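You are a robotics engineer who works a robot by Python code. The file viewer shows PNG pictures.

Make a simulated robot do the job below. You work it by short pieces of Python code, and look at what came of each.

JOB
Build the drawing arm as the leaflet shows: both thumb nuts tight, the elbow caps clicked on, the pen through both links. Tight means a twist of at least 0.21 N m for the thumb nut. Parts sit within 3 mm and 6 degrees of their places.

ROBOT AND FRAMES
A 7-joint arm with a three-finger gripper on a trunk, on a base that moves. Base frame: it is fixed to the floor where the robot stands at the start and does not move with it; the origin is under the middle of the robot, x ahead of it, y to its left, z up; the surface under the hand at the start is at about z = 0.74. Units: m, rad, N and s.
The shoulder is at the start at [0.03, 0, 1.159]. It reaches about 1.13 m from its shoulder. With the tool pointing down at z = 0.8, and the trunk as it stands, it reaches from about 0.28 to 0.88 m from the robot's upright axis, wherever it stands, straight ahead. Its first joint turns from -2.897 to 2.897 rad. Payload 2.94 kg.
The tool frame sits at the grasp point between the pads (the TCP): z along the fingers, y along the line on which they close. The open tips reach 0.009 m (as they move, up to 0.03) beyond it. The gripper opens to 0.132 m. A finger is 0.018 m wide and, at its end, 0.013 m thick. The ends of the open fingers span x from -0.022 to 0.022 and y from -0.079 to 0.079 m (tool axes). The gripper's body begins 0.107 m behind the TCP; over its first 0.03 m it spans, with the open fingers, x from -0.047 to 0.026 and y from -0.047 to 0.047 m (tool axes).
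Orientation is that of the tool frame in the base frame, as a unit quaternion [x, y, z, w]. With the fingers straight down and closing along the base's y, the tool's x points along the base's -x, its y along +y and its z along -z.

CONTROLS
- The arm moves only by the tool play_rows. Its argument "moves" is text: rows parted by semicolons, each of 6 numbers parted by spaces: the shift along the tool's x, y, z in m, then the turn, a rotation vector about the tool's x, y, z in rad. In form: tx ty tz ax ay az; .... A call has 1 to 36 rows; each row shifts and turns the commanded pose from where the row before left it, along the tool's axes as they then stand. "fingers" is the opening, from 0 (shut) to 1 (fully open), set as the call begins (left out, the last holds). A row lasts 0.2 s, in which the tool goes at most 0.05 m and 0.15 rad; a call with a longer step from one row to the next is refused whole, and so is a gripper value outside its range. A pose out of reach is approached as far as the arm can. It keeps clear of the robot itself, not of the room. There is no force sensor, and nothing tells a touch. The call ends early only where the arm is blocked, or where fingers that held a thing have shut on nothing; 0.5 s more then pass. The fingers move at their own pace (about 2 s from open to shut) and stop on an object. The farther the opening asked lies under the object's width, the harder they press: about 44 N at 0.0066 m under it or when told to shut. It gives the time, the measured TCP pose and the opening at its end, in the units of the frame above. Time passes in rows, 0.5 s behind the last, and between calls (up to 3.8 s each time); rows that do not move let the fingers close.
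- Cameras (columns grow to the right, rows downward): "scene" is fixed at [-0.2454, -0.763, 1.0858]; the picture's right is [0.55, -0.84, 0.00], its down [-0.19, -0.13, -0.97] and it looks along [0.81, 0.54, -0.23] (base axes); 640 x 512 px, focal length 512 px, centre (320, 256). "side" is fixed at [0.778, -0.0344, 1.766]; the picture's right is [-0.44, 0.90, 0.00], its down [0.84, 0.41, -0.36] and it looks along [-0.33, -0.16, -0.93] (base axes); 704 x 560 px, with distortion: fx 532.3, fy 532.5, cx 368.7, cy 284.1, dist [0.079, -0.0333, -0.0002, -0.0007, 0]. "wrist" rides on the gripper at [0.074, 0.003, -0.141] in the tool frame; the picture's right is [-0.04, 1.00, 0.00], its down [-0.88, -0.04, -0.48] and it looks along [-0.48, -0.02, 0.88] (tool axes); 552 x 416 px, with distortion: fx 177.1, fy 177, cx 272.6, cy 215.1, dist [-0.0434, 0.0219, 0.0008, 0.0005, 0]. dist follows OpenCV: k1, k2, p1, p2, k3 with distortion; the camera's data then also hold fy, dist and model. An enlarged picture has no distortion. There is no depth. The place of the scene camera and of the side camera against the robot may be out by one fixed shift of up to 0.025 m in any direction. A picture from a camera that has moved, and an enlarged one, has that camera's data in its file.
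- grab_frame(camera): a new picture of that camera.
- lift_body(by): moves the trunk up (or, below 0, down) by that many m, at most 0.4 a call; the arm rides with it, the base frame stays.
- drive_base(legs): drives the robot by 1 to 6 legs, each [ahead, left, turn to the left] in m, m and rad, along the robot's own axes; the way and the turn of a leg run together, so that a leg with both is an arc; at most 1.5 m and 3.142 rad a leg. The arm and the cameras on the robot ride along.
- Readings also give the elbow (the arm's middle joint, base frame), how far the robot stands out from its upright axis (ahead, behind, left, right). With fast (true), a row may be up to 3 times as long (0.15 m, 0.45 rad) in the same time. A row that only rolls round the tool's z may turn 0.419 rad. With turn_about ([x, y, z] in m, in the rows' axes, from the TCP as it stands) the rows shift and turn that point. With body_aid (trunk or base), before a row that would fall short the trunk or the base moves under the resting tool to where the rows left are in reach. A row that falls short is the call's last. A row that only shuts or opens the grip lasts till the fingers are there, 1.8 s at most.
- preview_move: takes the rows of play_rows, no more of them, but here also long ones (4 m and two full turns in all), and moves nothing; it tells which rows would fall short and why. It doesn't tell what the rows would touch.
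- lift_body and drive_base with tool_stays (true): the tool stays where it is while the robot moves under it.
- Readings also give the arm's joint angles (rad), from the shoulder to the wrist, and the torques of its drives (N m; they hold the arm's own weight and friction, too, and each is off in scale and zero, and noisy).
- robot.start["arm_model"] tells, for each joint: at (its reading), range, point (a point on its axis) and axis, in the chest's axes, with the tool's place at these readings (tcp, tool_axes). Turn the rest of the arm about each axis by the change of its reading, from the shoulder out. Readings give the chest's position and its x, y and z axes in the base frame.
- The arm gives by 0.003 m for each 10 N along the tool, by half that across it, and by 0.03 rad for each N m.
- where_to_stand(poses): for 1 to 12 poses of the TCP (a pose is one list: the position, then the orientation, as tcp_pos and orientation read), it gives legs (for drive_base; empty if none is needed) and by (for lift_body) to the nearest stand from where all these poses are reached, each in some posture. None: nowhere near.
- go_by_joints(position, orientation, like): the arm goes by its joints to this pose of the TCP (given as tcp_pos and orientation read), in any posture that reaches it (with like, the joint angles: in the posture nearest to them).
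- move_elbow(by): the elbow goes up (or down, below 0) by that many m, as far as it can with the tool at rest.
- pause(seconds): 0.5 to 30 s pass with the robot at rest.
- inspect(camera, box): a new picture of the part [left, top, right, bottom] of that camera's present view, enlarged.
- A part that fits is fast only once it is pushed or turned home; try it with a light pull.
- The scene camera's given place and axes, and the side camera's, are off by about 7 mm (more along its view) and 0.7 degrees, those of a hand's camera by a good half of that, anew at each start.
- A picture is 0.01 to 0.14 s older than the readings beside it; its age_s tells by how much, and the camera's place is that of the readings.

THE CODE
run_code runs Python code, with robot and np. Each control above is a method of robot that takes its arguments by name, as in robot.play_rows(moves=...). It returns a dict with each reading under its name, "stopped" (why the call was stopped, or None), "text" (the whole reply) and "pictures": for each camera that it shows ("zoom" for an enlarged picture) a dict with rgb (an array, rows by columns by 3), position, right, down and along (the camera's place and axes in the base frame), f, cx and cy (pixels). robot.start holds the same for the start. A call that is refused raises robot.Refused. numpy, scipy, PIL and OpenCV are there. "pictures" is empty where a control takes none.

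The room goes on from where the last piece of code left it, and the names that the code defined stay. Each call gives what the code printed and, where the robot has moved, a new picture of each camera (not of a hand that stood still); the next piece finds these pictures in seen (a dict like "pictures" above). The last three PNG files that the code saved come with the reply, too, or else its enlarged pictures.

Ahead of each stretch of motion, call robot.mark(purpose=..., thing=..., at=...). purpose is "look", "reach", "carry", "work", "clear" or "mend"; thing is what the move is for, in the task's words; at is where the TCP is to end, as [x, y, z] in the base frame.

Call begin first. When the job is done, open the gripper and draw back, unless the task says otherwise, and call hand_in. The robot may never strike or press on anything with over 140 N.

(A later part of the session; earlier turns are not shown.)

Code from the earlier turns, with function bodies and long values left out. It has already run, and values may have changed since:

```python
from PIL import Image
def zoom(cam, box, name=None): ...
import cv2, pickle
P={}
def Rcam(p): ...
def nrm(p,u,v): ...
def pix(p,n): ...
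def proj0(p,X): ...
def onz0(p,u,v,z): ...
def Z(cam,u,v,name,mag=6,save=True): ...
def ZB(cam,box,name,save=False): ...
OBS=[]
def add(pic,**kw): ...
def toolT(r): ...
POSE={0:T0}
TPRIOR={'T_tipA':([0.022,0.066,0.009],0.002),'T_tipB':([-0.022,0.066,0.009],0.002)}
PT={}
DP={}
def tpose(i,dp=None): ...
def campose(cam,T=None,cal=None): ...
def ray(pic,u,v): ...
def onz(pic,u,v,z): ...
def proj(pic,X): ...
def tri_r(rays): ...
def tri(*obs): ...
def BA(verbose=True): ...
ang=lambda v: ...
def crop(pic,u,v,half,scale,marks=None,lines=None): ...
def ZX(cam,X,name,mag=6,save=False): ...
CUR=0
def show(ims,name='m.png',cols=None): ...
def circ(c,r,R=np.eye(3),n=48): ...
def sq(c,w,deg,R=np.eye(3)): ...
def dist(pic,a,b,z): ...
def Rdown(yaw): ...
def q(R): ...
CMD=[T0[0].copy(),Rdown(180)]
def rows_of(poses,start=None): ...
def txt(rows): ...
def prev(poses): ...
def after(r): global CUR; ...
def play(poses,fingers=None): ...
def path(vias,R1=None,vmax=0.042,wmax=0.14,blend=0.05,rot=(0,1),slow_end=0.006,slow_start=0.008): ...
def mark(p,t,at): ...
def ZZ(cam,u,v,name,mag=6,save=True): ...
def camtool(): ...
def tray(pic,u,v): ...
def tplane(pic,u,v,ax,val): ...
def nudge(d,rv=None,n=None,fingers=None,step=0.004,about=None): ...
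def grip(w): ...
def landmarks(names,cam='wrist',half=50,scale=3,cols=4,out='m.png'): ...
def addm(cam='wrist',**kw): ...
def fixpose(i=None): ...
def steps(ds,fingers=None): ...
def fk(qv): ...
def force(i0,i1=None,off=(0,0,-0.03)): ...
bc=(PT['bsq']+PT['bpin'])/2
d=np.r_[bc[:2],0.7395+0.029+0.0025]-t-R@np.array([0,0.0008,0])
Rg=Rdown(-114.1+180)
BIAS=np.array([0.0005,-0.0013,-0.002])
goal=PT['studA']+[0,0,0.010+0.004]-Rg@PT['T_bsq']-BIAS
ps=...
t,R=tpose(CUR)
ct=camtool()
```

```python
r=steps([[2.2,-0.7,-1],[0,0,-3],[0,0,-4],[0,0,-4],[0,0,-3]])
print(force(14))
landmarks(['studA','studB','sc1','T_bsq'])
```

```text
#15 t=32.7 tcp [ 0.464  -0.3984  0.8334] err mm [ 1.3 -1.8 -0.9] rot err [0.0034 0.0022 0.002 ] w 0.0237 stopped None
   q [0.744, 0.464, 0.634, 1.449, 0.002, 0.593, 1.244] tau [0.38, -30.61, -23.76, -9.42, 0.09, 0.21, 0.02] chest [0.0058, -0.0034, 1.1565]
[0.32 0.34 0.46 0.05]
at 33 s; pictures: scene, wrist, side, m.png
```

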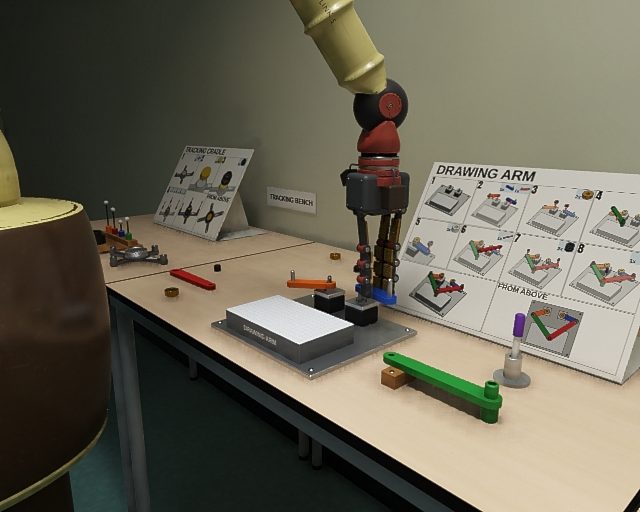

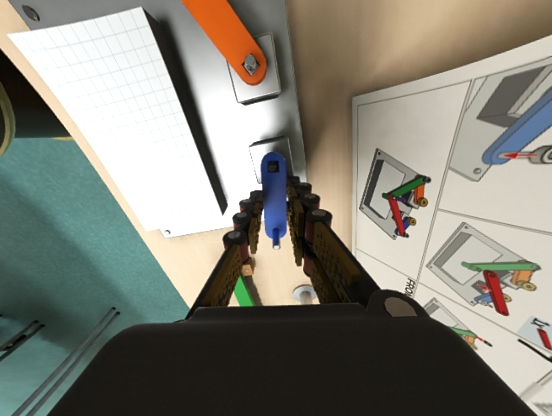

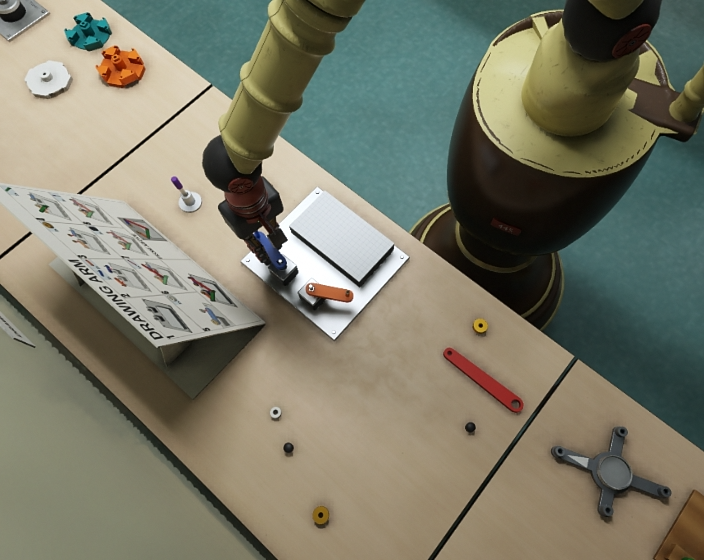

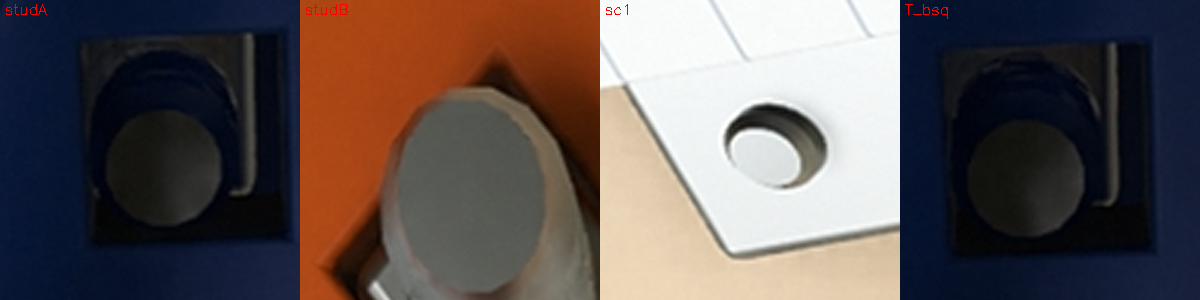

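```python
r=steps([[-1.5,-0.7,-0.5],[0,0,-2],[0,0,-2]])
print(force(15))
landmarks(['studA','studB','sc1','T_bsq'])
im=np.array(Image.open('m.png')); Image.fromarray((255*(im/255.)**0.55).astype(np.uint8)).save('m.png')
ZX('scene',PT['studA'],'c14',6,True);
```

```text
#16 t=33.6 tcp [ 0.4622 -0.397   0.8289] err mm [ 1.   0.3 -0.9] rot err [ 0.0028 -0.0006  0.0003] w 0.0237 stopped None
   q [0.747, 0.468, 0.637, 1.449, 0.003, 0.585, 1.241] tau [1.1, -29.94, -22.97, -8.64, -0.04, 0.48, -0.01] chest [0.0059, -0.0034, 1.1565]
[-1.3  -0.05 -0.62  0.02]
at 34 s; pictures: scene, wrist, side, m.png, c14.png
```

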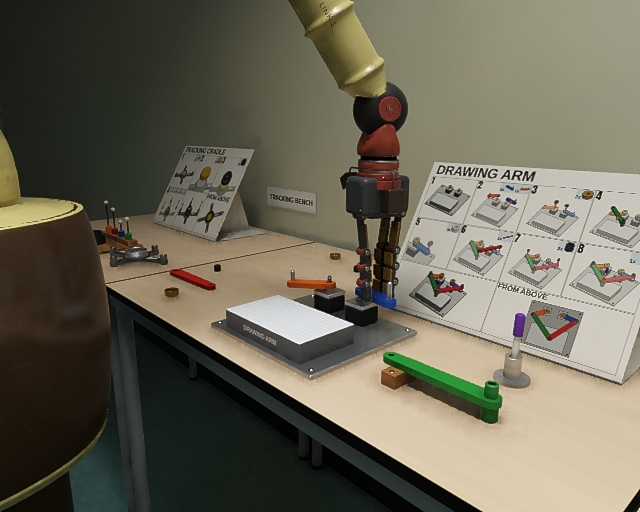

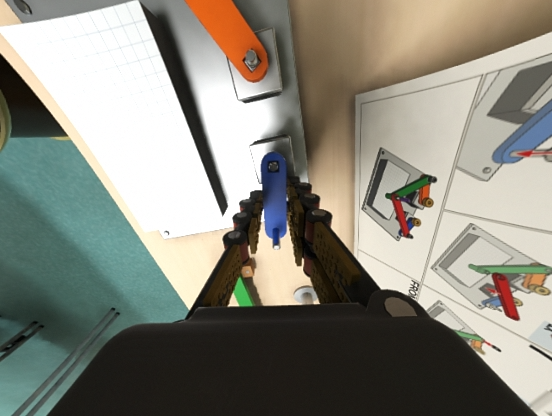

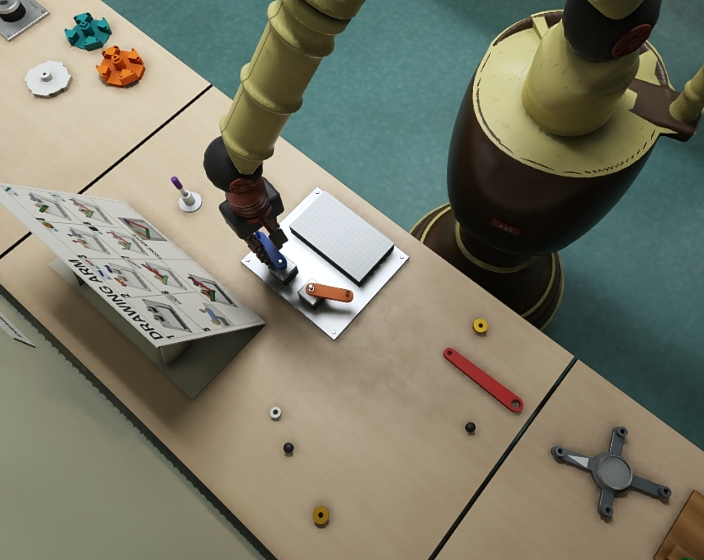

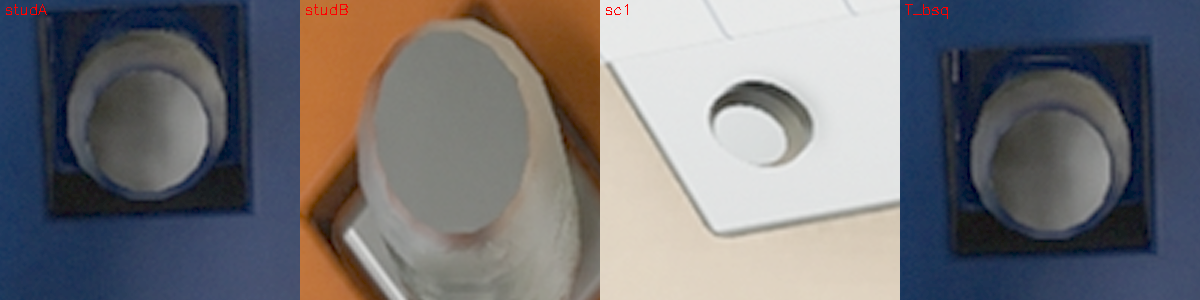

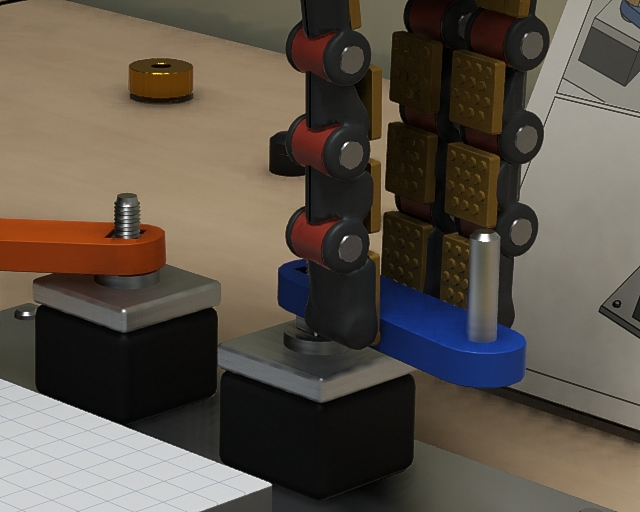

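```python
mark('work','blue crank',CMD[0]+[0,0,-0.008])
r=steps([[0.1,0,-3],[0,0,-3],[0,0,-2.1]])
print(force(15))
ZX('scene',PT['studA'],'c14',6,True);
```

```text
#17 t=34.4 tcp [ 0.4626 -0.3976  0.8224] err mm [ 1.3 -0.3  0.7] rot err [ 0.0028 -0.0006  0.002 ] w 0.0237 stopped None
   q [0.747, 0.482, 0.641, 1.44, 0.005, 0.576, 1.237] tau [0.88, -28.39, -22.95, -9.2, -0.02, 0.24, 0.07] chest [0.0057, -0.0032, 1.1565]
[-0.45 -0.75 -2.65 -0.05]
at 34 s; pictures: scene, wrist, side, c14.png
```

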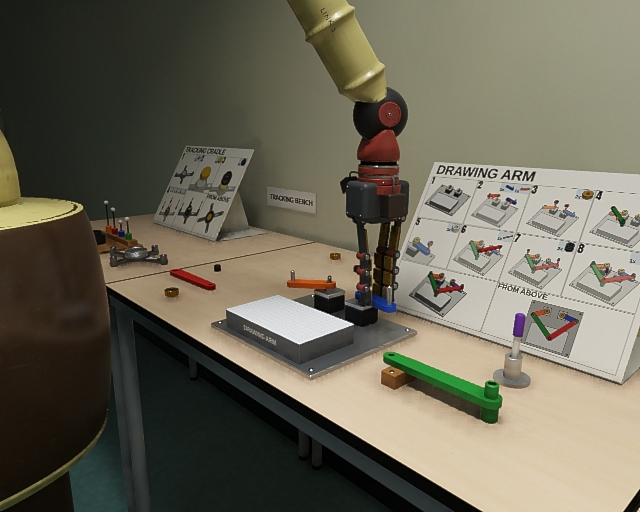

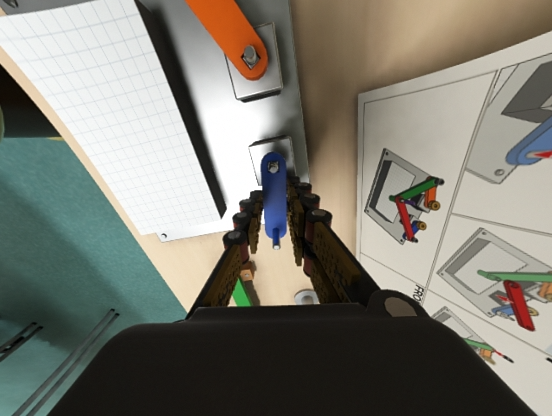

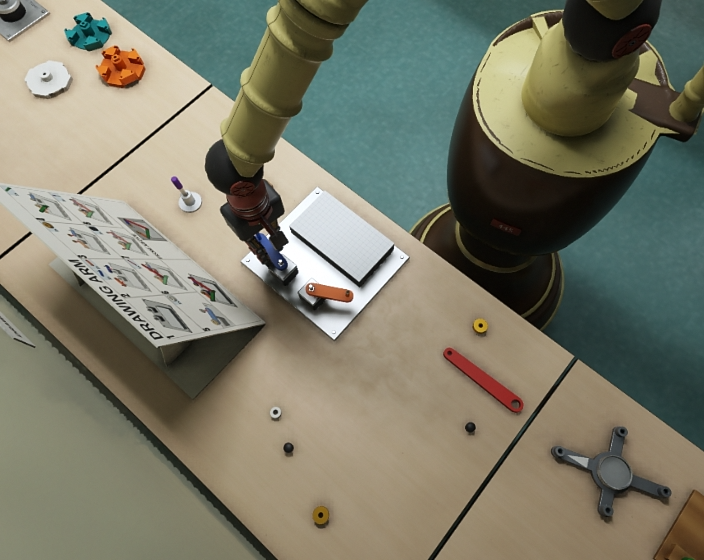

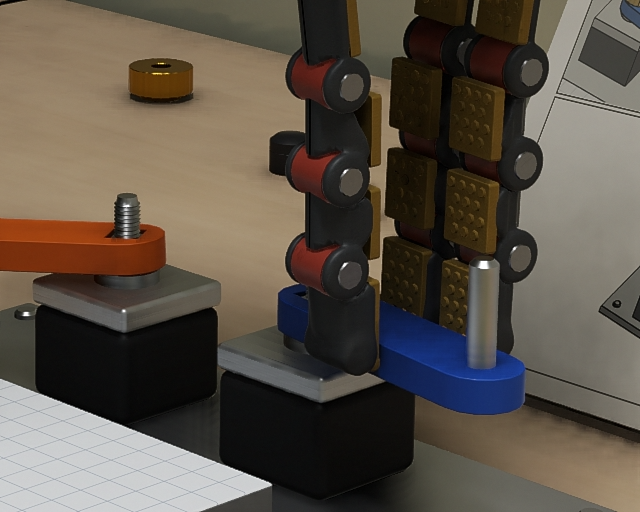

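```python
mark('clear','blue crank',CMD[0]+[0,0,0.06])
grip(0.046)
goal=np.r_[PT['nut1'][:2],0.795]-BIAS
mark('reach','thumb nut',np.r_[PT['nut1'][:2],0.771])
ps=path([CMD[0]+[0,0,0.08],np.r_[goal[:2],0.87],goal],Rdown(215),blend=0.045,rot=(0.11,0.92),slow_start=0.006,wmax=0.145); print(len(ps))
prev(ps)
r=play(ps)
landmarks(['nut1','rsm','rbig','sc2'])
ZX('scene',(PT['studB']+PT['studA'])/2,'c11',4.5,True);ZX('scene',PT['nut1'],'c15',6,True);
```

```text
#18 t=35.6 tcp [ 0.4618 -0.3983  0.8207] err mm [ 0.5 -1.  -1. ] rot err [0.0044 0.0005 0.0003] w 0.0459 stopped None
   q [0.747, 0.485, 0.641, 1.438, 0.007, 0.578, 1.236] tau [0.43, -29.68, -23.77, -9.58, -0.05, 0.32, 0.11] chest [0.0057, -0.0034, 1.1565]
24
every row is in reach
#19 t=41.5 tcp [0.4078 0.03   0.7948] err mm [ 0.9 -1.1 -2.2] rot err [0.     0.     0.0004] w 0.0459 stopped None
   q [-0.079, 0.155, 0.881, 1.895, 0.009, 0.202, -0.543] tau [0.6, -18.89, -18.71, -5.07, 0.04, 0.46, 0.08] chest [0.0045, 0.0022, 1.1605]
at 42 s; pictures: scene, wrist, side, m.png, c11.png, c15.png
```

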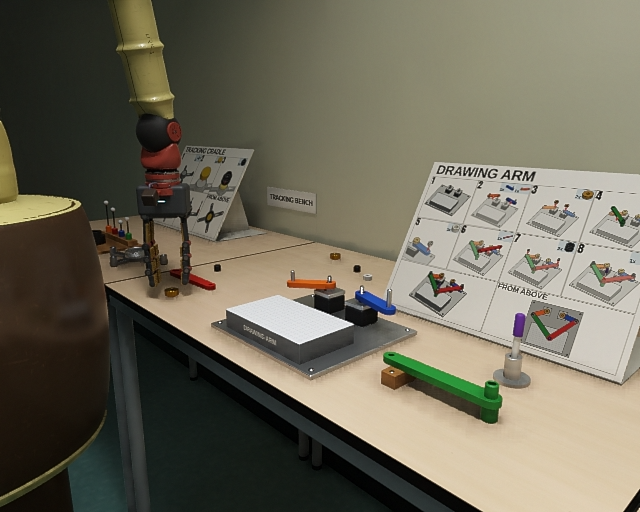

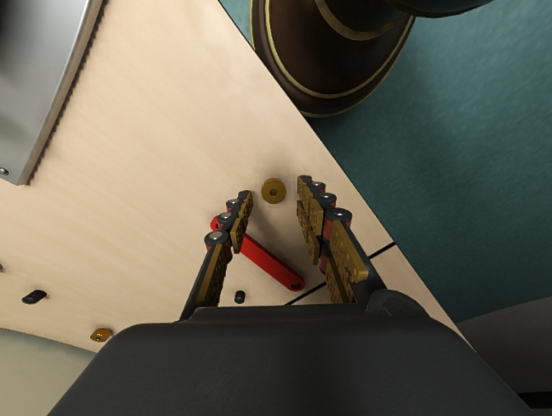

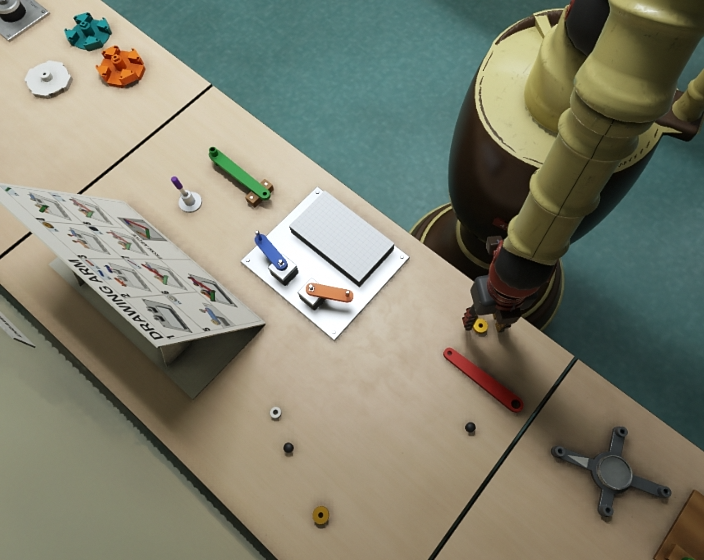

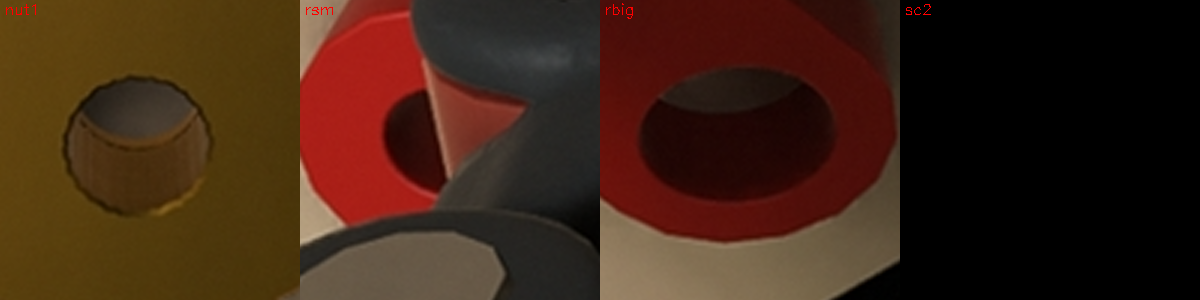

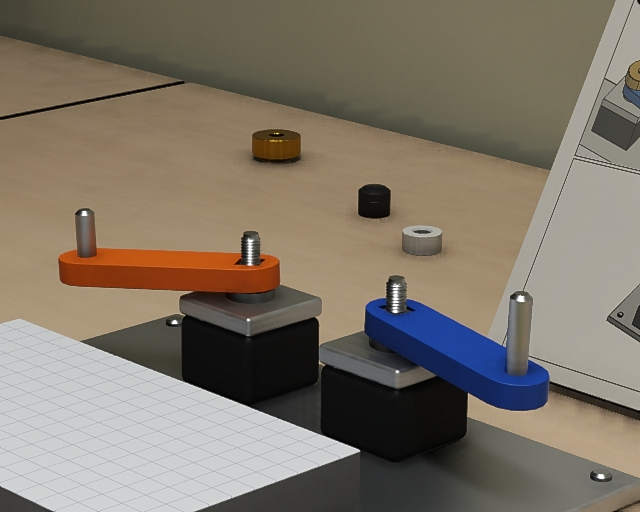

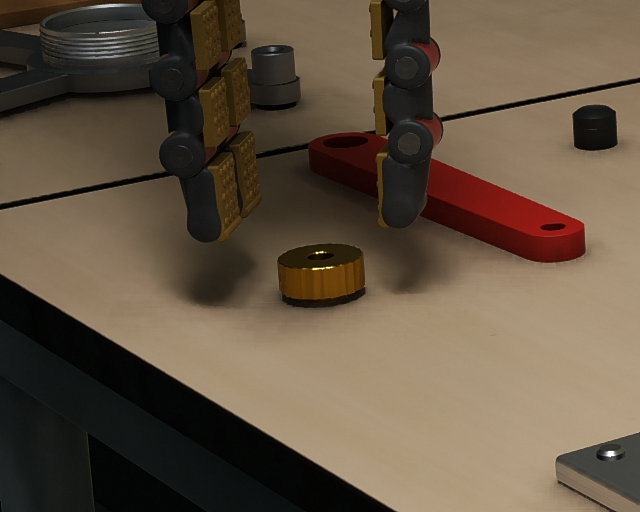

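```python
addm(nut1=(138,146),rbig=(737,135)); add('c15',T_s3_45=(408.5,143,2),T_a3_45=(178,156,2),T_s2_45=(407,67.5,2),T_a2_45=(172,80,2))
t,R=fixpose()
d=np.r_[PT['nut1'][:2],0.7397+0.029+0.003]-t-R@np.array([0,0.0004,0]); print(d)
nudge(d,step=0.008)
r=grip(0)
ZX('scene',PT['nut1'],'c16',6,True);ZX('wrist',PT['nut1'],'w17',6,True);
```

```text
pose fix [ 0.0038 -0.0059  0.0067  0.0088  0.0252  0.0322] res [-252.9   79.4   34.9   -7.     4.8   -5.2   11.9   -7.7   13.4   -9.1   12.5   -8.4   13.4  -10.3]
[-0.004   0.0054 -0.0298]
#20 t=42.6 tcp [0.4039 0.0346 0.7697] err mm [ 1.  -1.9  2.5] rot err [-0.0013 -0.0025  0.0004] w 0.0459 stopped None
   q [-0.093, 0.208, 0.915, 1.862, 0.002, 0.15, -0.522] tau [-1.61, -15.09, -14.99, -4.12, 0.24, -0.07, 0.04] chest [0.0029, 0.0012, 1.1622]
#21 t=44.2 tcp [0.4041 0.0351 0.7698] err mm [ 1.2 -1.4  2.6] rot err [ 0.0006 -0.0019  0.0029] w 0.0268 stopped None
   q [-0.094, 0.211, 0.913, 1.861, 0.009, 0.155, -0.525] tau [0.56, -15.5, -14.45, -3.21, 0.07, 0.16, 0.04] chest [0.0022, 0.0013, 1.1634]
at 44 s; pictures: scene, wrist, side, c16.png, w17.png
```

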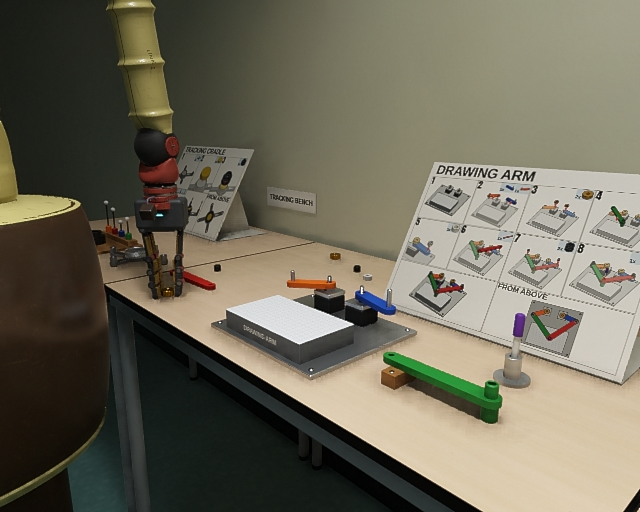

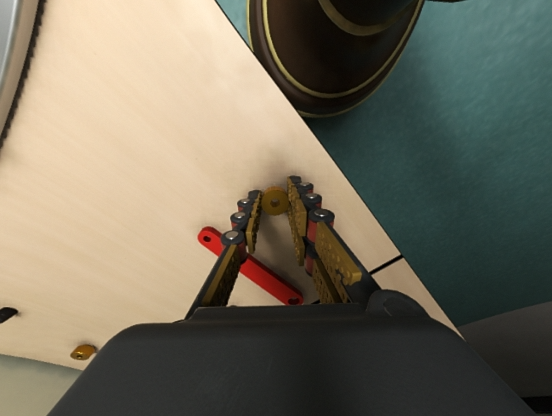

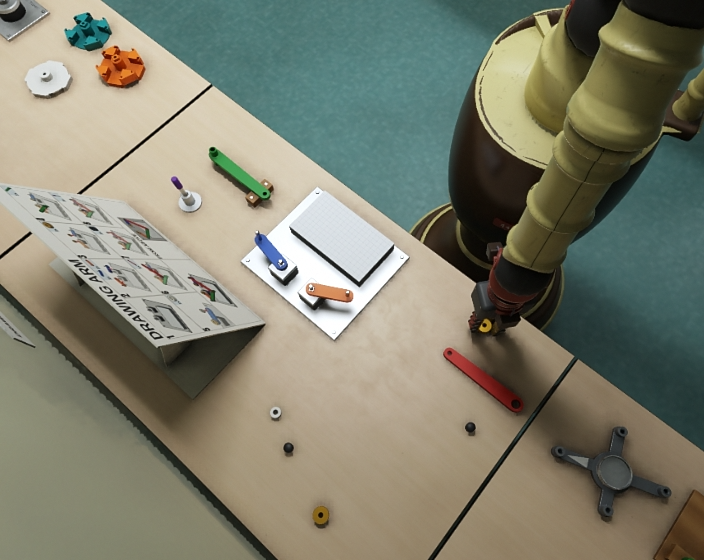

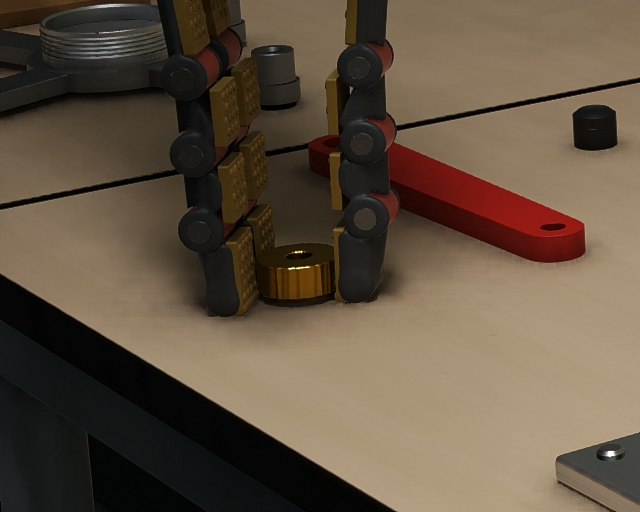

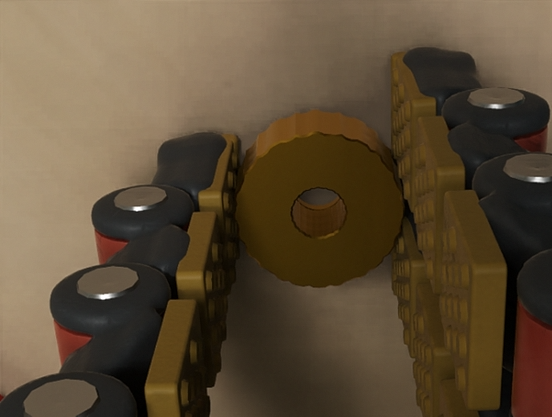

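```python
print(force(19,20),force(19,21))
OBS[:]=[o for o in OBS if o[0]!='c11']
_Z=Z
def Z(cam,u,v,name,mag=6,save=True):
    assert not any(o[0]==name for o in OBS),'picture name in use'
    return _Z(cam,u,v,name,mag,save)
_fix=fixpose
def fixpose(i=None):
    i=CUR if i is None else i
    T=_fix(i); assert np.abs(DP[i][:3]).max()<0.003 and np.abs(DP[i][3:]).max()<0.008,'bad fit'; return T
fixpose(19)
mark('mend','thumb nut',[0.4041,0.0351,0.773])
r=steps([[0,0,3.5],[0,0,1]],0.036/0.132)
r=steps([[0,0,3]])
r=grip(0)
print(force(19))
ZX('scene',PT['nut1'],'c16',6,True);ZX('wrist',PT['nut1'],'w17',6,True);
```

```text
[  0.96   5.82 -13.45   0.04] [  0.38   0.27 -12.31   0.03]
pose fix [-0.0006  0.0005  0.0012  0.0012 -0.0013  0.0002] res [-0.4 -0.2  0.3  0.7 -0.1 -0.1  1.6  0.3 -0.6 -0.5  0.5 -0.4]
#22 t=45.2 tcp [0.4042 0.0368 0.7694] err mm [ 1.3  0.3 -2.3] rot err [ 0.0006 -0.0019  0.0029] w 0.0354 stopped None
   q [-0.093, 0.208, 0.913, 1.864, 0.003, 0.154, -0.524] tau [0.98, -19.42, -17.27, -3.46, -0.02, 0.59, 0.05] chest [0.004, 0.0014, 1.162]
#23 t=45.7 tcp [0.402  0.0351 0.7726] err mm [-0.9 -1.4 -2.1] rot err [0.     0.     0.0029] w 0.0354 stopped None
   q [-0.093, 0.201, 0.909, 1.869, 0.003, 0.159, -0.524] tau [0.17, -19.2, -18.55, -4.62, -0.09, 0.43, 0.12] chest [0.004, 0.0014, 1.162]
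#24 t=46.9 tcp [0.4023 0.0354 0.7731] err mm [-0.6 -1.1 -1.6] rot err [0.     0.     0.0029] w 0.0271 stopped None
   q [-0.094, 0.201, 0.909, 1.869, -0.002, 0.161, -0.517] tau [0.37, -19.7, -18.5, -4.47, 0.05, 0.3, 0.05] chest [0.0041, 0.0014, 1.162]
[-0.02  0.61  0.19  0.03]
at 47 s; pictures: scene, wrist, side, c16.png, w17.png
```

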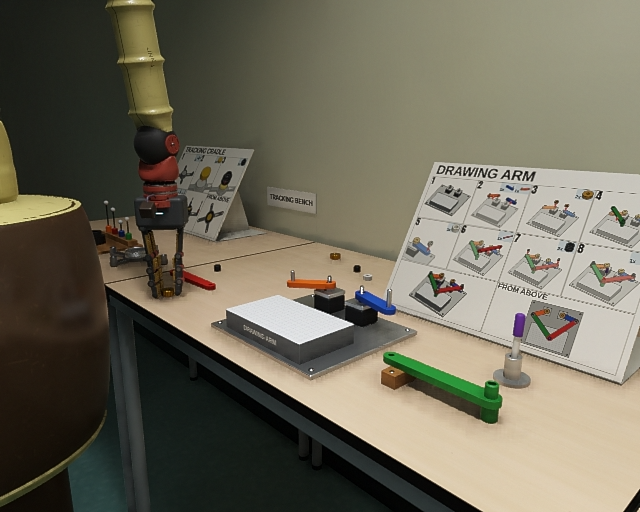

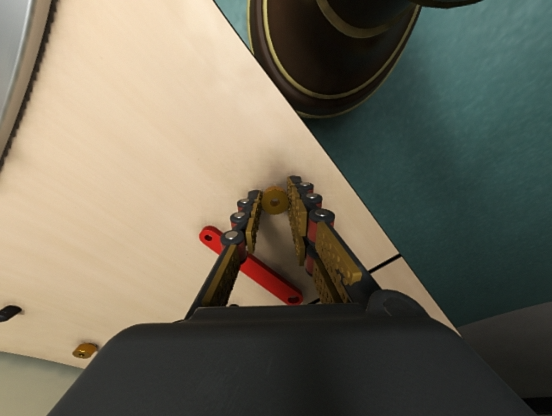

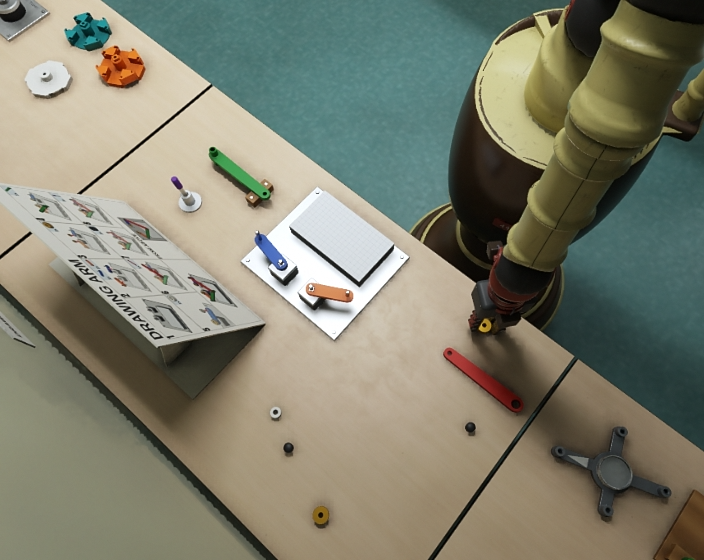

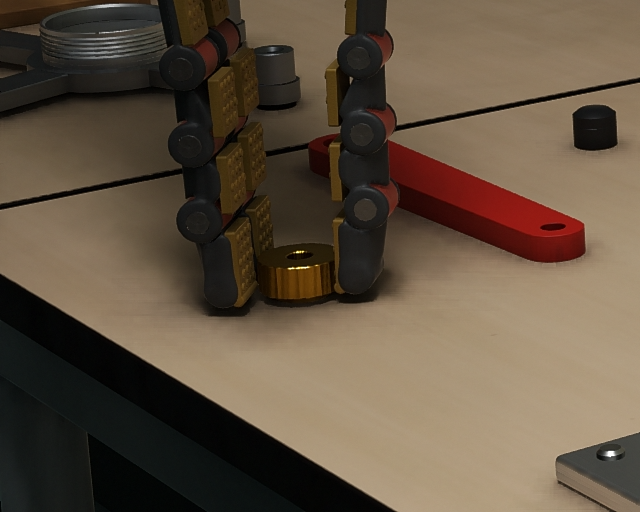

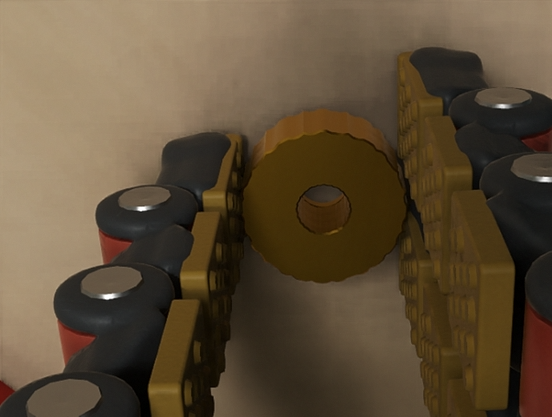

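```python
PT['T_n1']=tri_r([tray('w17',324,209.5),tray('c16',300,255)]); print(PT['T_n1'],tplane('w17',324,209.5,2,0.0185))
PT['T_n1']=tplane('w17',324,209.5,2,0.0187)
Rg=Rdown(313)
goal=PT['studB']+[0,0,0.014+0.004]-Rg@PT['T_n1']-BIAS
ps=path([CMD[0]+[0,0,0.10],goal+[0,0,0.03],goal],Rg,blend=0.05,rot=(0.06,0.88),slow_start=0.004,slow_end=0.003,wmax=0.145); print(len(ps))
prev(ps)
mark('carry','thumb nut',goal-[0,0,0.012])
r=play(ps)
landmarks(['studA','sc1','sc3','sc4','spacer','ghole','sc2','T_n1'])
ZX('scene',PT['studB'],'c17',6,True);ZX('side',PT['studB'],'s17',6,True);
```

```text
[-0.0019  0.      0.0192] [-0.0014  0.0006  0.0185]
18
every row is in reach
#25 t=51.6 tcp [ 0.496  -0.2899  0.8489] err mm [-0.9 -0.3 -1.8] rot err [ 0.0026  0.001  -0.0005] w 0.0271 stopped None
   q [0.559, 0.367, 0.665, 1.56, 0.003, 0.548, -2.88] tau [-0.03, -27.76, -22.85, -9.04, 0.05, 0.32, 0.06] chest [0.0039, -0.0016, 1.1614]
at 52 s; pictures: scene, wrist, side, m.png, c17.png, s17.png
```

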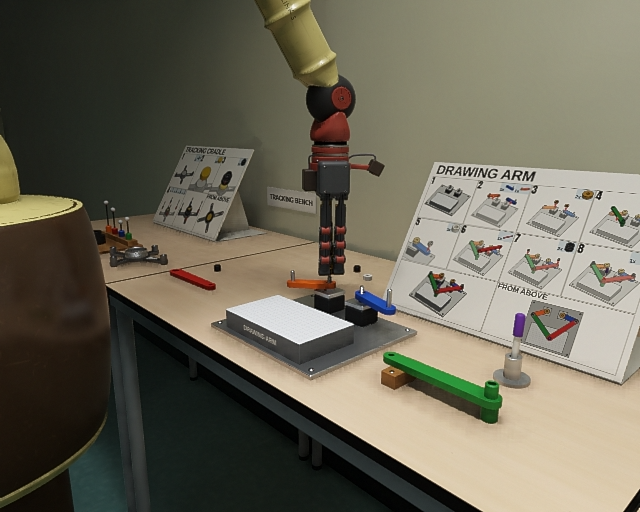

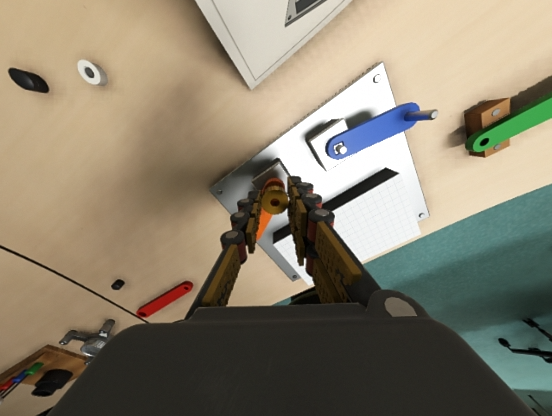

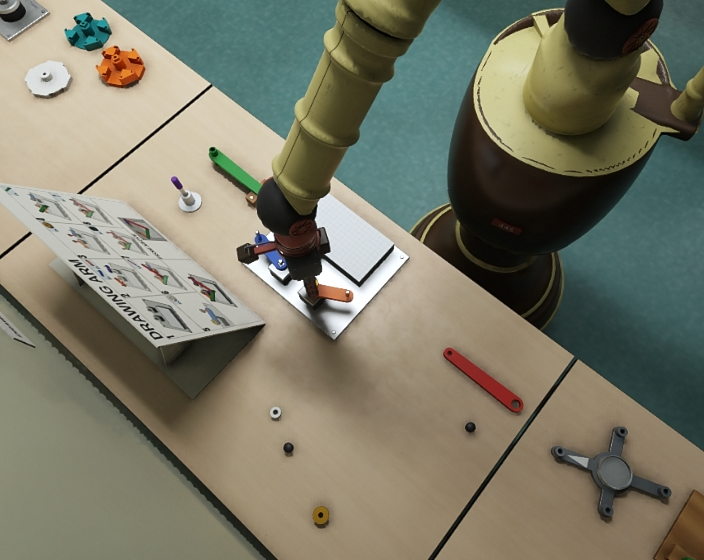

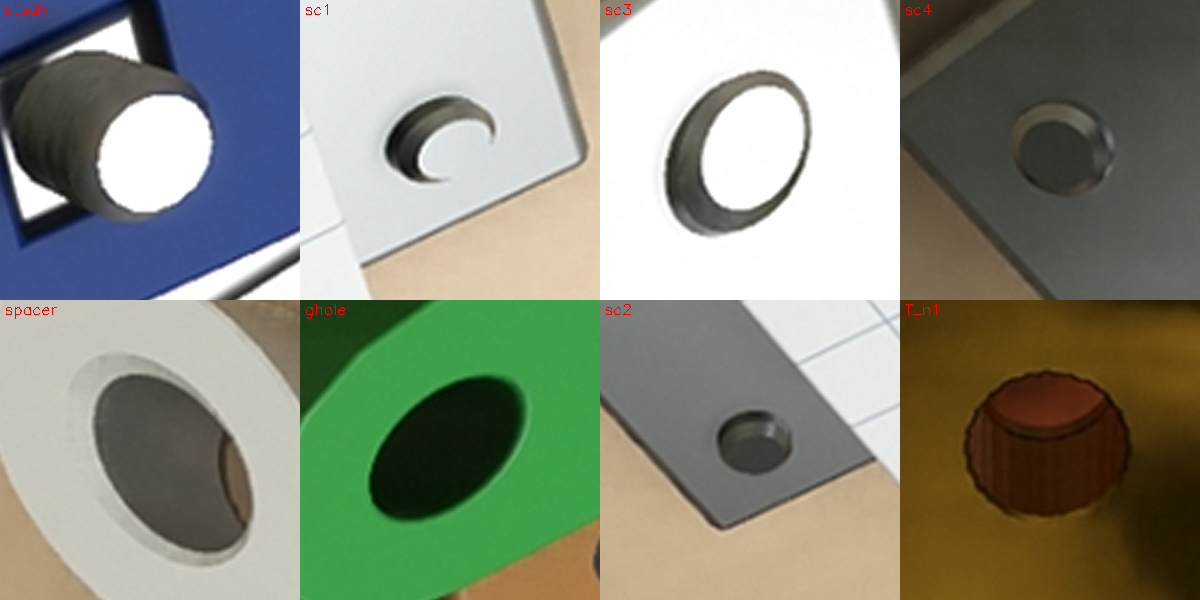

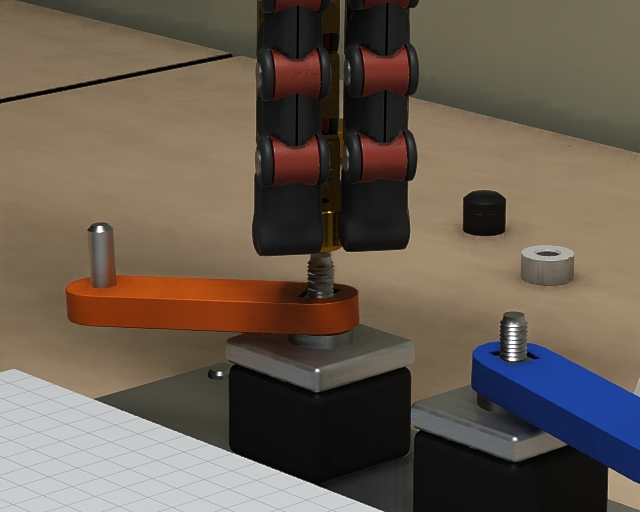

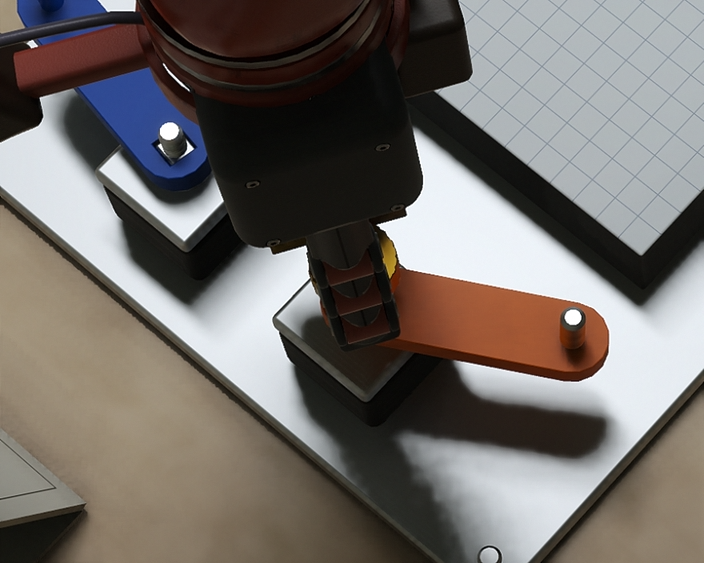

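```python
addm(studA=(155,153),sc1=(457,150),sc3=(754,148),sc4=(1056,153),spacer=(158,459,1.5),ghole=(448,448),sc2=(753,452),T_n1=(1048,444))
add('c16',T_n1=(300,255)); add('w17',T_n1=(324,209.5))
add('c16',T_s3_27=(364,209.5),T_s2_27=(361,135.5),T_a3_27=(195,221),T_a2_27=(187,145)); add('w17',T_s3_27=(144,198),T_s2_27=(112,282.5),T_a3_27=(504,98))
TPRIOR['T_s3_27']=([0.010,-0.0255,0.0003],np.array([.0005,.001,.0005]));TPRIOR['T_a3_27']=([0.0231,0.027,0.0003],np.array([.0005,.001,.0005]))
OBS[:]=[o for o in OBS if o[1]!='T_a2_27']
BA(False)
t,R=tpose(CUR)
for k in('T_n1','T_s3_27','T_a3_27','T_s3_45','T_a3_45'): print(k,PT[k])
print('off',(PT['studB']-t-R@(PT['T_n1']+[0,0,0.014]))*1e3,'tilt',R[:,2])
```

```text
rms 0.4340028795462511 cost 43.09181028040787
scene [-0.0017  0.0007 -0.0006 -0.0182  0.0044  0.0015]
side [-0.001   0.0003  0.0024 -0.0004 -0.0028  0.0017]
wrist [-0.0047  0.0022  0.0019  0.003   0.0029 -0.0002]
shift [-0.0067  0.0036 -0.0126]
pose 0 [ 0.0006 -0.0002 -0.0002 -0.001   0.0002 -0.0002]
pose 1 [ 0.0004 -0.0012 -0.0007  0.0004 -0.0004 -0.0002]
pose 2 [ 0.0004  0.0007  0.0013 -0.0011  0.0003  0.0015]
pose 4 [ 0.  0.  0. -0.  0.  0.]
pose 5 [ 0.      0.0001 -0.      0.      0.0011  0.0001]
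pose 6 [-0.0003  0.0002 -0.0001 -0.0007 -0.0006  0.0002]
pose 11 [-0.0006  0.0001 -0.0002 -0.0003 -0.0002  0.0002]
pose 14 [-0.0007 -0.0002 -0.0009 -0.0009 -0.0014 -0.0003]
pose 19 [-0.0006  0.0004  0.001   0.0007 -0.0007  0.0002]
pose 24 [ 0.0005 -0.0003  0.0003 -0.     -0.0001 -0.0003]
pose 25 [ 0.0002  0.0002 -0.0002 -0.0003 -0.0001 -0.0008]
T_n1 [-0.0017  0.0006  0.0201]
T_s3_27 [ 0.0099 -0.0254  0.0005]
T_a3_27 [0.023  0.0263 0.0001]
T_s3_45 [ 0.0099 -0.0348  0.0005]
T_a3_45 [0.023  0.036  0.0006]
off [ 1.3002 -1.5    -3.052 ] tilt [-0.0009  0.0023 -1.    ]
at 52 s; pictures: none, as the robot has not moved
```

```python
def template_fix(ref,names,verbose=False):
    """find landmarks again by warping the pictures of pose ref (plane z=const through each landmark)"""
    for k in names:
        nm='wr%d_%s'%(CUR,k); rn='wr%d_%s'%(ref,k); X=PT[k]
        if any(o[0]==nm for o in OBS): continue
        ZX('wrist',X,nm); u0=[o for o in OBS if o[0]==rn][0][2:4]; X0=onz(rn,*u0,X[2])
        D=np.array([[1,1,0],[1,-1,0],[-1,-1,0],[-1,1,0]])*0.004
        Hh=cv2.getPerspectiveTransform(proj(rn,X0+D).astype('f4'),proj(nm,X+D).astype('f4'))
        g=lambda im:np.sqrt(np.hypot(*np.gradient(cv2.GaussianBlur(np.log(im.astype('f4').mean(2)+20),(0,0),1.0)))).astype('f4')
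        h,w=P[nm]['rgb'].shape[:2]; a=g(cv2.warpPerspective(P[rn]['rgb'],Hh,(w,h),borderMode=cv2.BORDER_REPLICATE)); b=g(P[nm]['rgb'])
        c=proj(nm,X)[0]; ci=np.round(c).astype(int); hw=int(np.clip(np.abs(proj(nm,circ(X,0.004))-c).max()+3,12,60)); sr=30
        if not(hw+sr<=ci[0]<w-hw-sr and hw+sr<=ci[1]<h-hw-sr): continue
        m=cv2.matchTemplate(b[ci[1]-hw-sr:ci[1]+hw+sr+1,ci[0]-hw-sr:ci[0]+hw+sr+1],a[ci[1]-hw:ci[1]+hw+1,ci[0]-hw:ci[0]+hw+1],cv2.TM_CCOEFF_NORMED)
        j,i=np.unravel_index(m.argmax(),m.shape)
        if verbose: print(k,m.max(),i-sr,j-sr)
        if m.max()<0.55 or not(0<i<2*sr and 0<j<2*sr): continue
        sp=lambda l,c_,r_:(l-r_)/(2*(l-2*c_+r_))
        OBS.append((nm,k,c[0]+i-sr+sp(*m[j,i-1:i+2]),c[1]+j-sr+sp(*m[j-1:j+2,i]),1.2))
    return fixpose()
r=steps([[1.1,-1.3,-0.5],[0,0,-2],[0,0,-2],[0,0,-1.5]])
print(force(25))
t,R=template_fix(25,['studA','sc1','sc3','sc4','ghole','sc2'],True)
print('off',(PT['studB']-t-R@(PT['T_n1']+[0,0,0.014]))*1e3,'tilt',R[:,2])
ZX('scene',PT['studB'],'c17',6,True);ZX('wrist',PT['studB'],'w18',6,True);
```

```text
#26 t=52.6 tcp [ 0.4967 -0.2914  0.8443] err mm [-1.3 -0.5 -0.4] rot err [ 0.0034  0.0029 -0.0005] w 0.0271 stopped None
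   q [0.562, 0.382, 0.665, 1.548, 0.007, 0.548, -2.887] tau [2.13, -26.41, -22.9, -9.68, -0.52, -0.29, 0.13] chest [0.0038, -0.0014, 1.1614]
[-0.31 -4.48 -3.05 -0.07]
studA 0.97827286 2 8
sc1 0.9834428 3 5
sc3 0.965794 2 7
sc4 0.8911778 2 6
ghole 0.9718828 3 6
sc2 0.9582107 1 5
pose fix [ 0.001  -0.0007 -0.0007 -0.0003 -0.0011 -0.0007] res [ 0.  -0.1 -0.7 -0.  -0.1 -0.1 -0.3 -0.4  0.3  0.3  0.8 -0. ]
off [-0.077   0.8096  2.0411] tilt [-0.0018  0.0031 -1.    ]
at 53 s; pictures: scene, wrist, side, c17.png, w18.png
```

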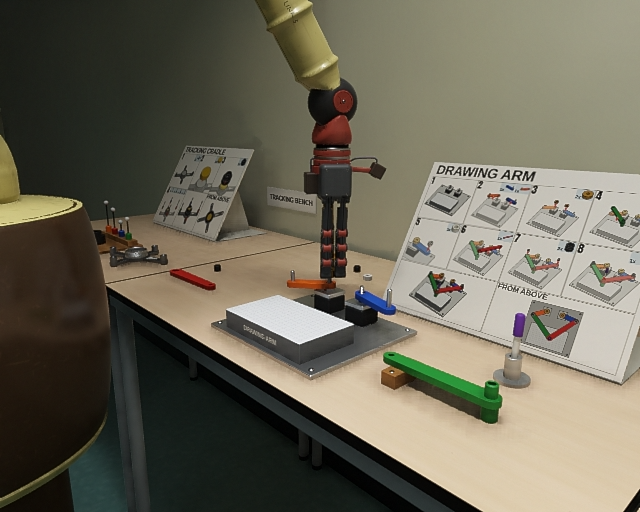

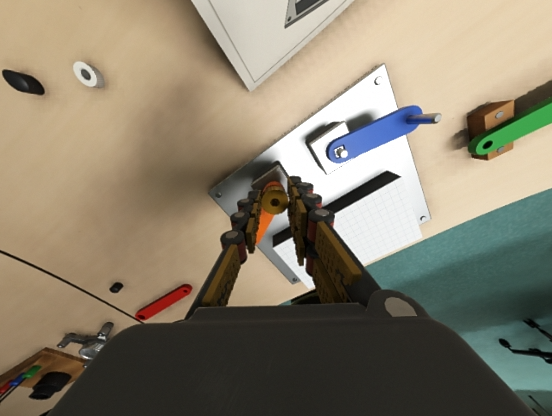

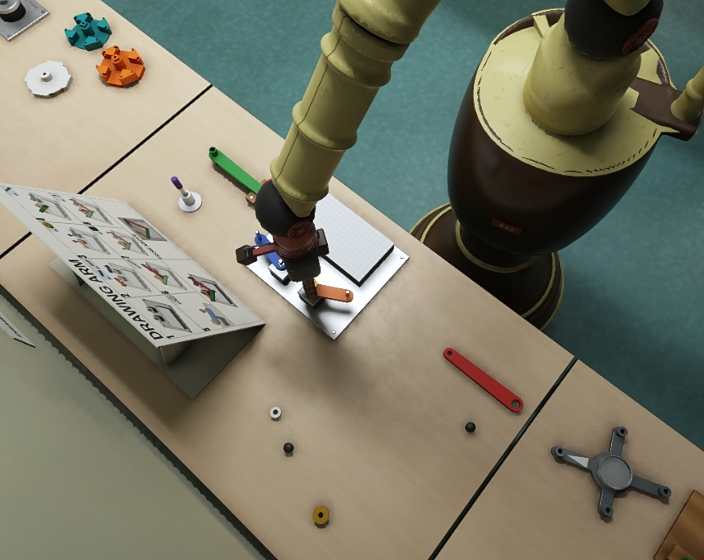

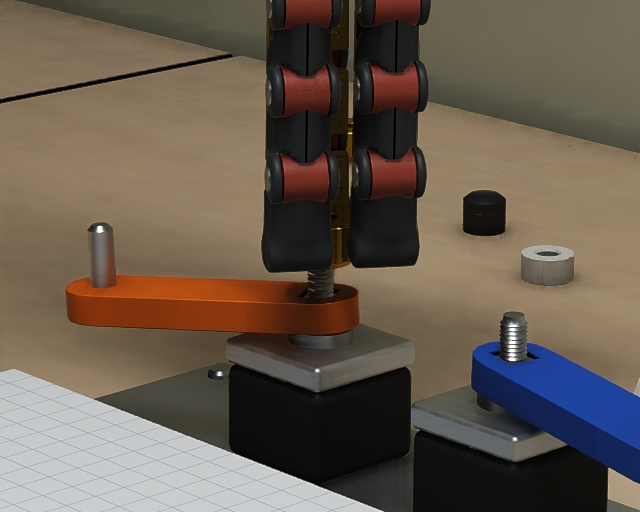

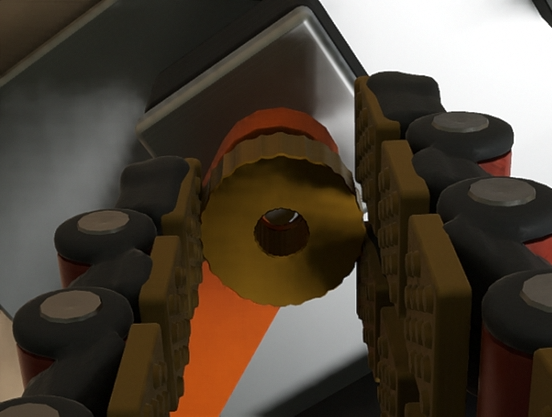

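```python
r=steps([[0,1.2,0],[0,0,-2],[0,0,-2]])
print(force(25))
t,R=template_fix(25,['studA','sc1','sc3','sc4','ghole','sc2'])
print('off',(PT['studB']-t-R@(PT['T_n1']+[0,0,0.014]))*1e3,'tilt',R[:,2])
ZX('scene',PT['studB'],'c17',6,True);
```

```text
#27 t=53.5 tcp [ 0.4975 -0.2902  0.838 ] err mm [-0.5 -0.5 -2.7] rot err [ 0.0016  0.0037 -0.0005] w 0.0271 stopped None
   q [0.559, 0.387, 0.67, 1.548, 0.0, 0.536, -2.878] tau [0.14, -28.36, -23.19, -9.16, 0.17, 0.2, 0.05] chest [0.0039, -0.0018, 1.1614]
[ 0.42  0.12  0.5  -0.01]
pose fix [ 0.0003 -0.0008  0.001  -0.0002  0.0003 -0.0001] res [ 0.  -0.1 -0.7  0.3  0.   0.  -0.4 -0.3  0.3 -0.1  0.8  0.3]
off [-0.1301 -0.1617  6.6461] tilt [-0.0039  0.0014 -1.    ]
at 54 s; pictures: scene, wrist, side, c17.png
```

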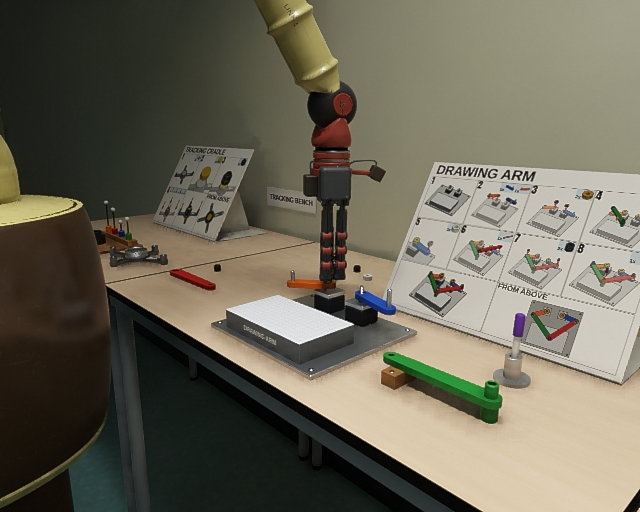

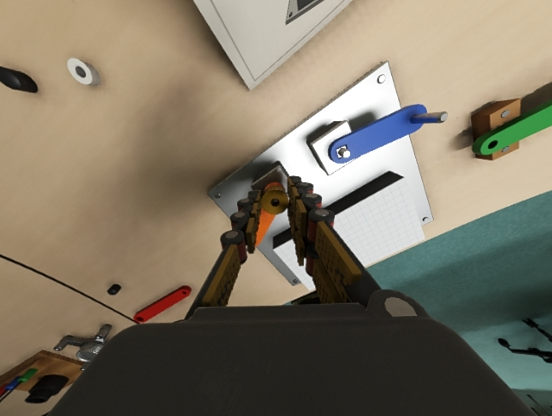

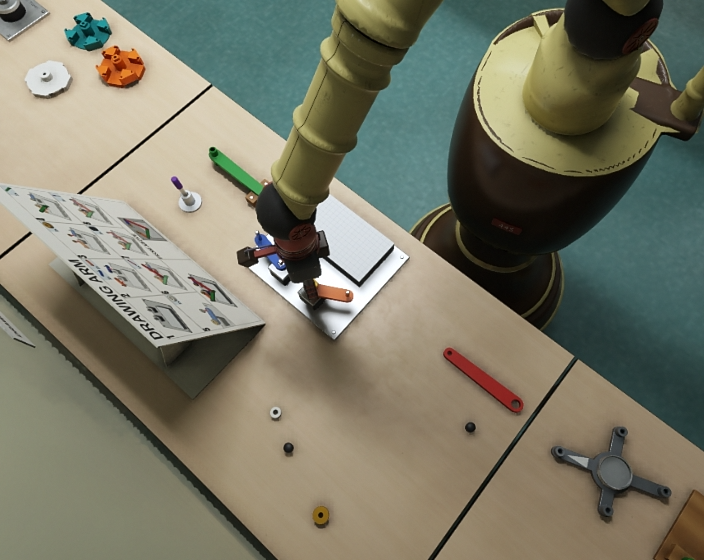

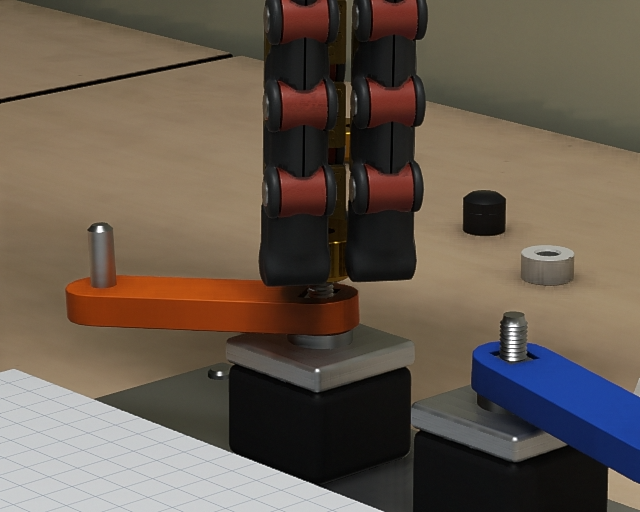

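```python
LM=['studA','sc1','sc3','sc4','ghole','sc2']
r=steps([[0,0,-2],[0,0,-1.5],[0,0,-1.5]])
print(force(25))
t,R=template_fix(25,LM)
print('off',(PT['studB']-t-R@(PT['T_n1']+[0,0,0.014]))*1e3,'tilt',R[:,2])
ZX('scene',PT['studB'],'c17',6,True);ZX('wrist',PT['studB'],'w18',6,True);
```

```text
#28 t=54.3 tcp [ 0.4974 -0.2912  0.8382] err mm [-0.6 -1.5  2.5] rot err [0.0006 0.0063 0.0013] w 0.0271 stopped None
   q [0.557, 0.393, 0.668, 1.543, -0.002, 0.539, -2.876] tau [-2.18, -23.43, -21.01, -9.51, 0.45, -0.94, 0.15] chest [0.0027, -0.0013, 1.1624]
[ 5.29  0.22 -9.84 -0.06]
pose fix [-0.      0.0002 -0.0003  0.0004 -0.0023 -0.0014] res [ 0.3  0.1 -0.7 -0.3  0.3 -0.  -0.7 -0.   0.1  0.3  0.7 -0.2]
off [ 0.257  -0.1419  7.7426] tilt [-0.004   0.0009 -1.    ]
at 54 s; pictures: scene, wrist, side, c17.png, w18.png
```

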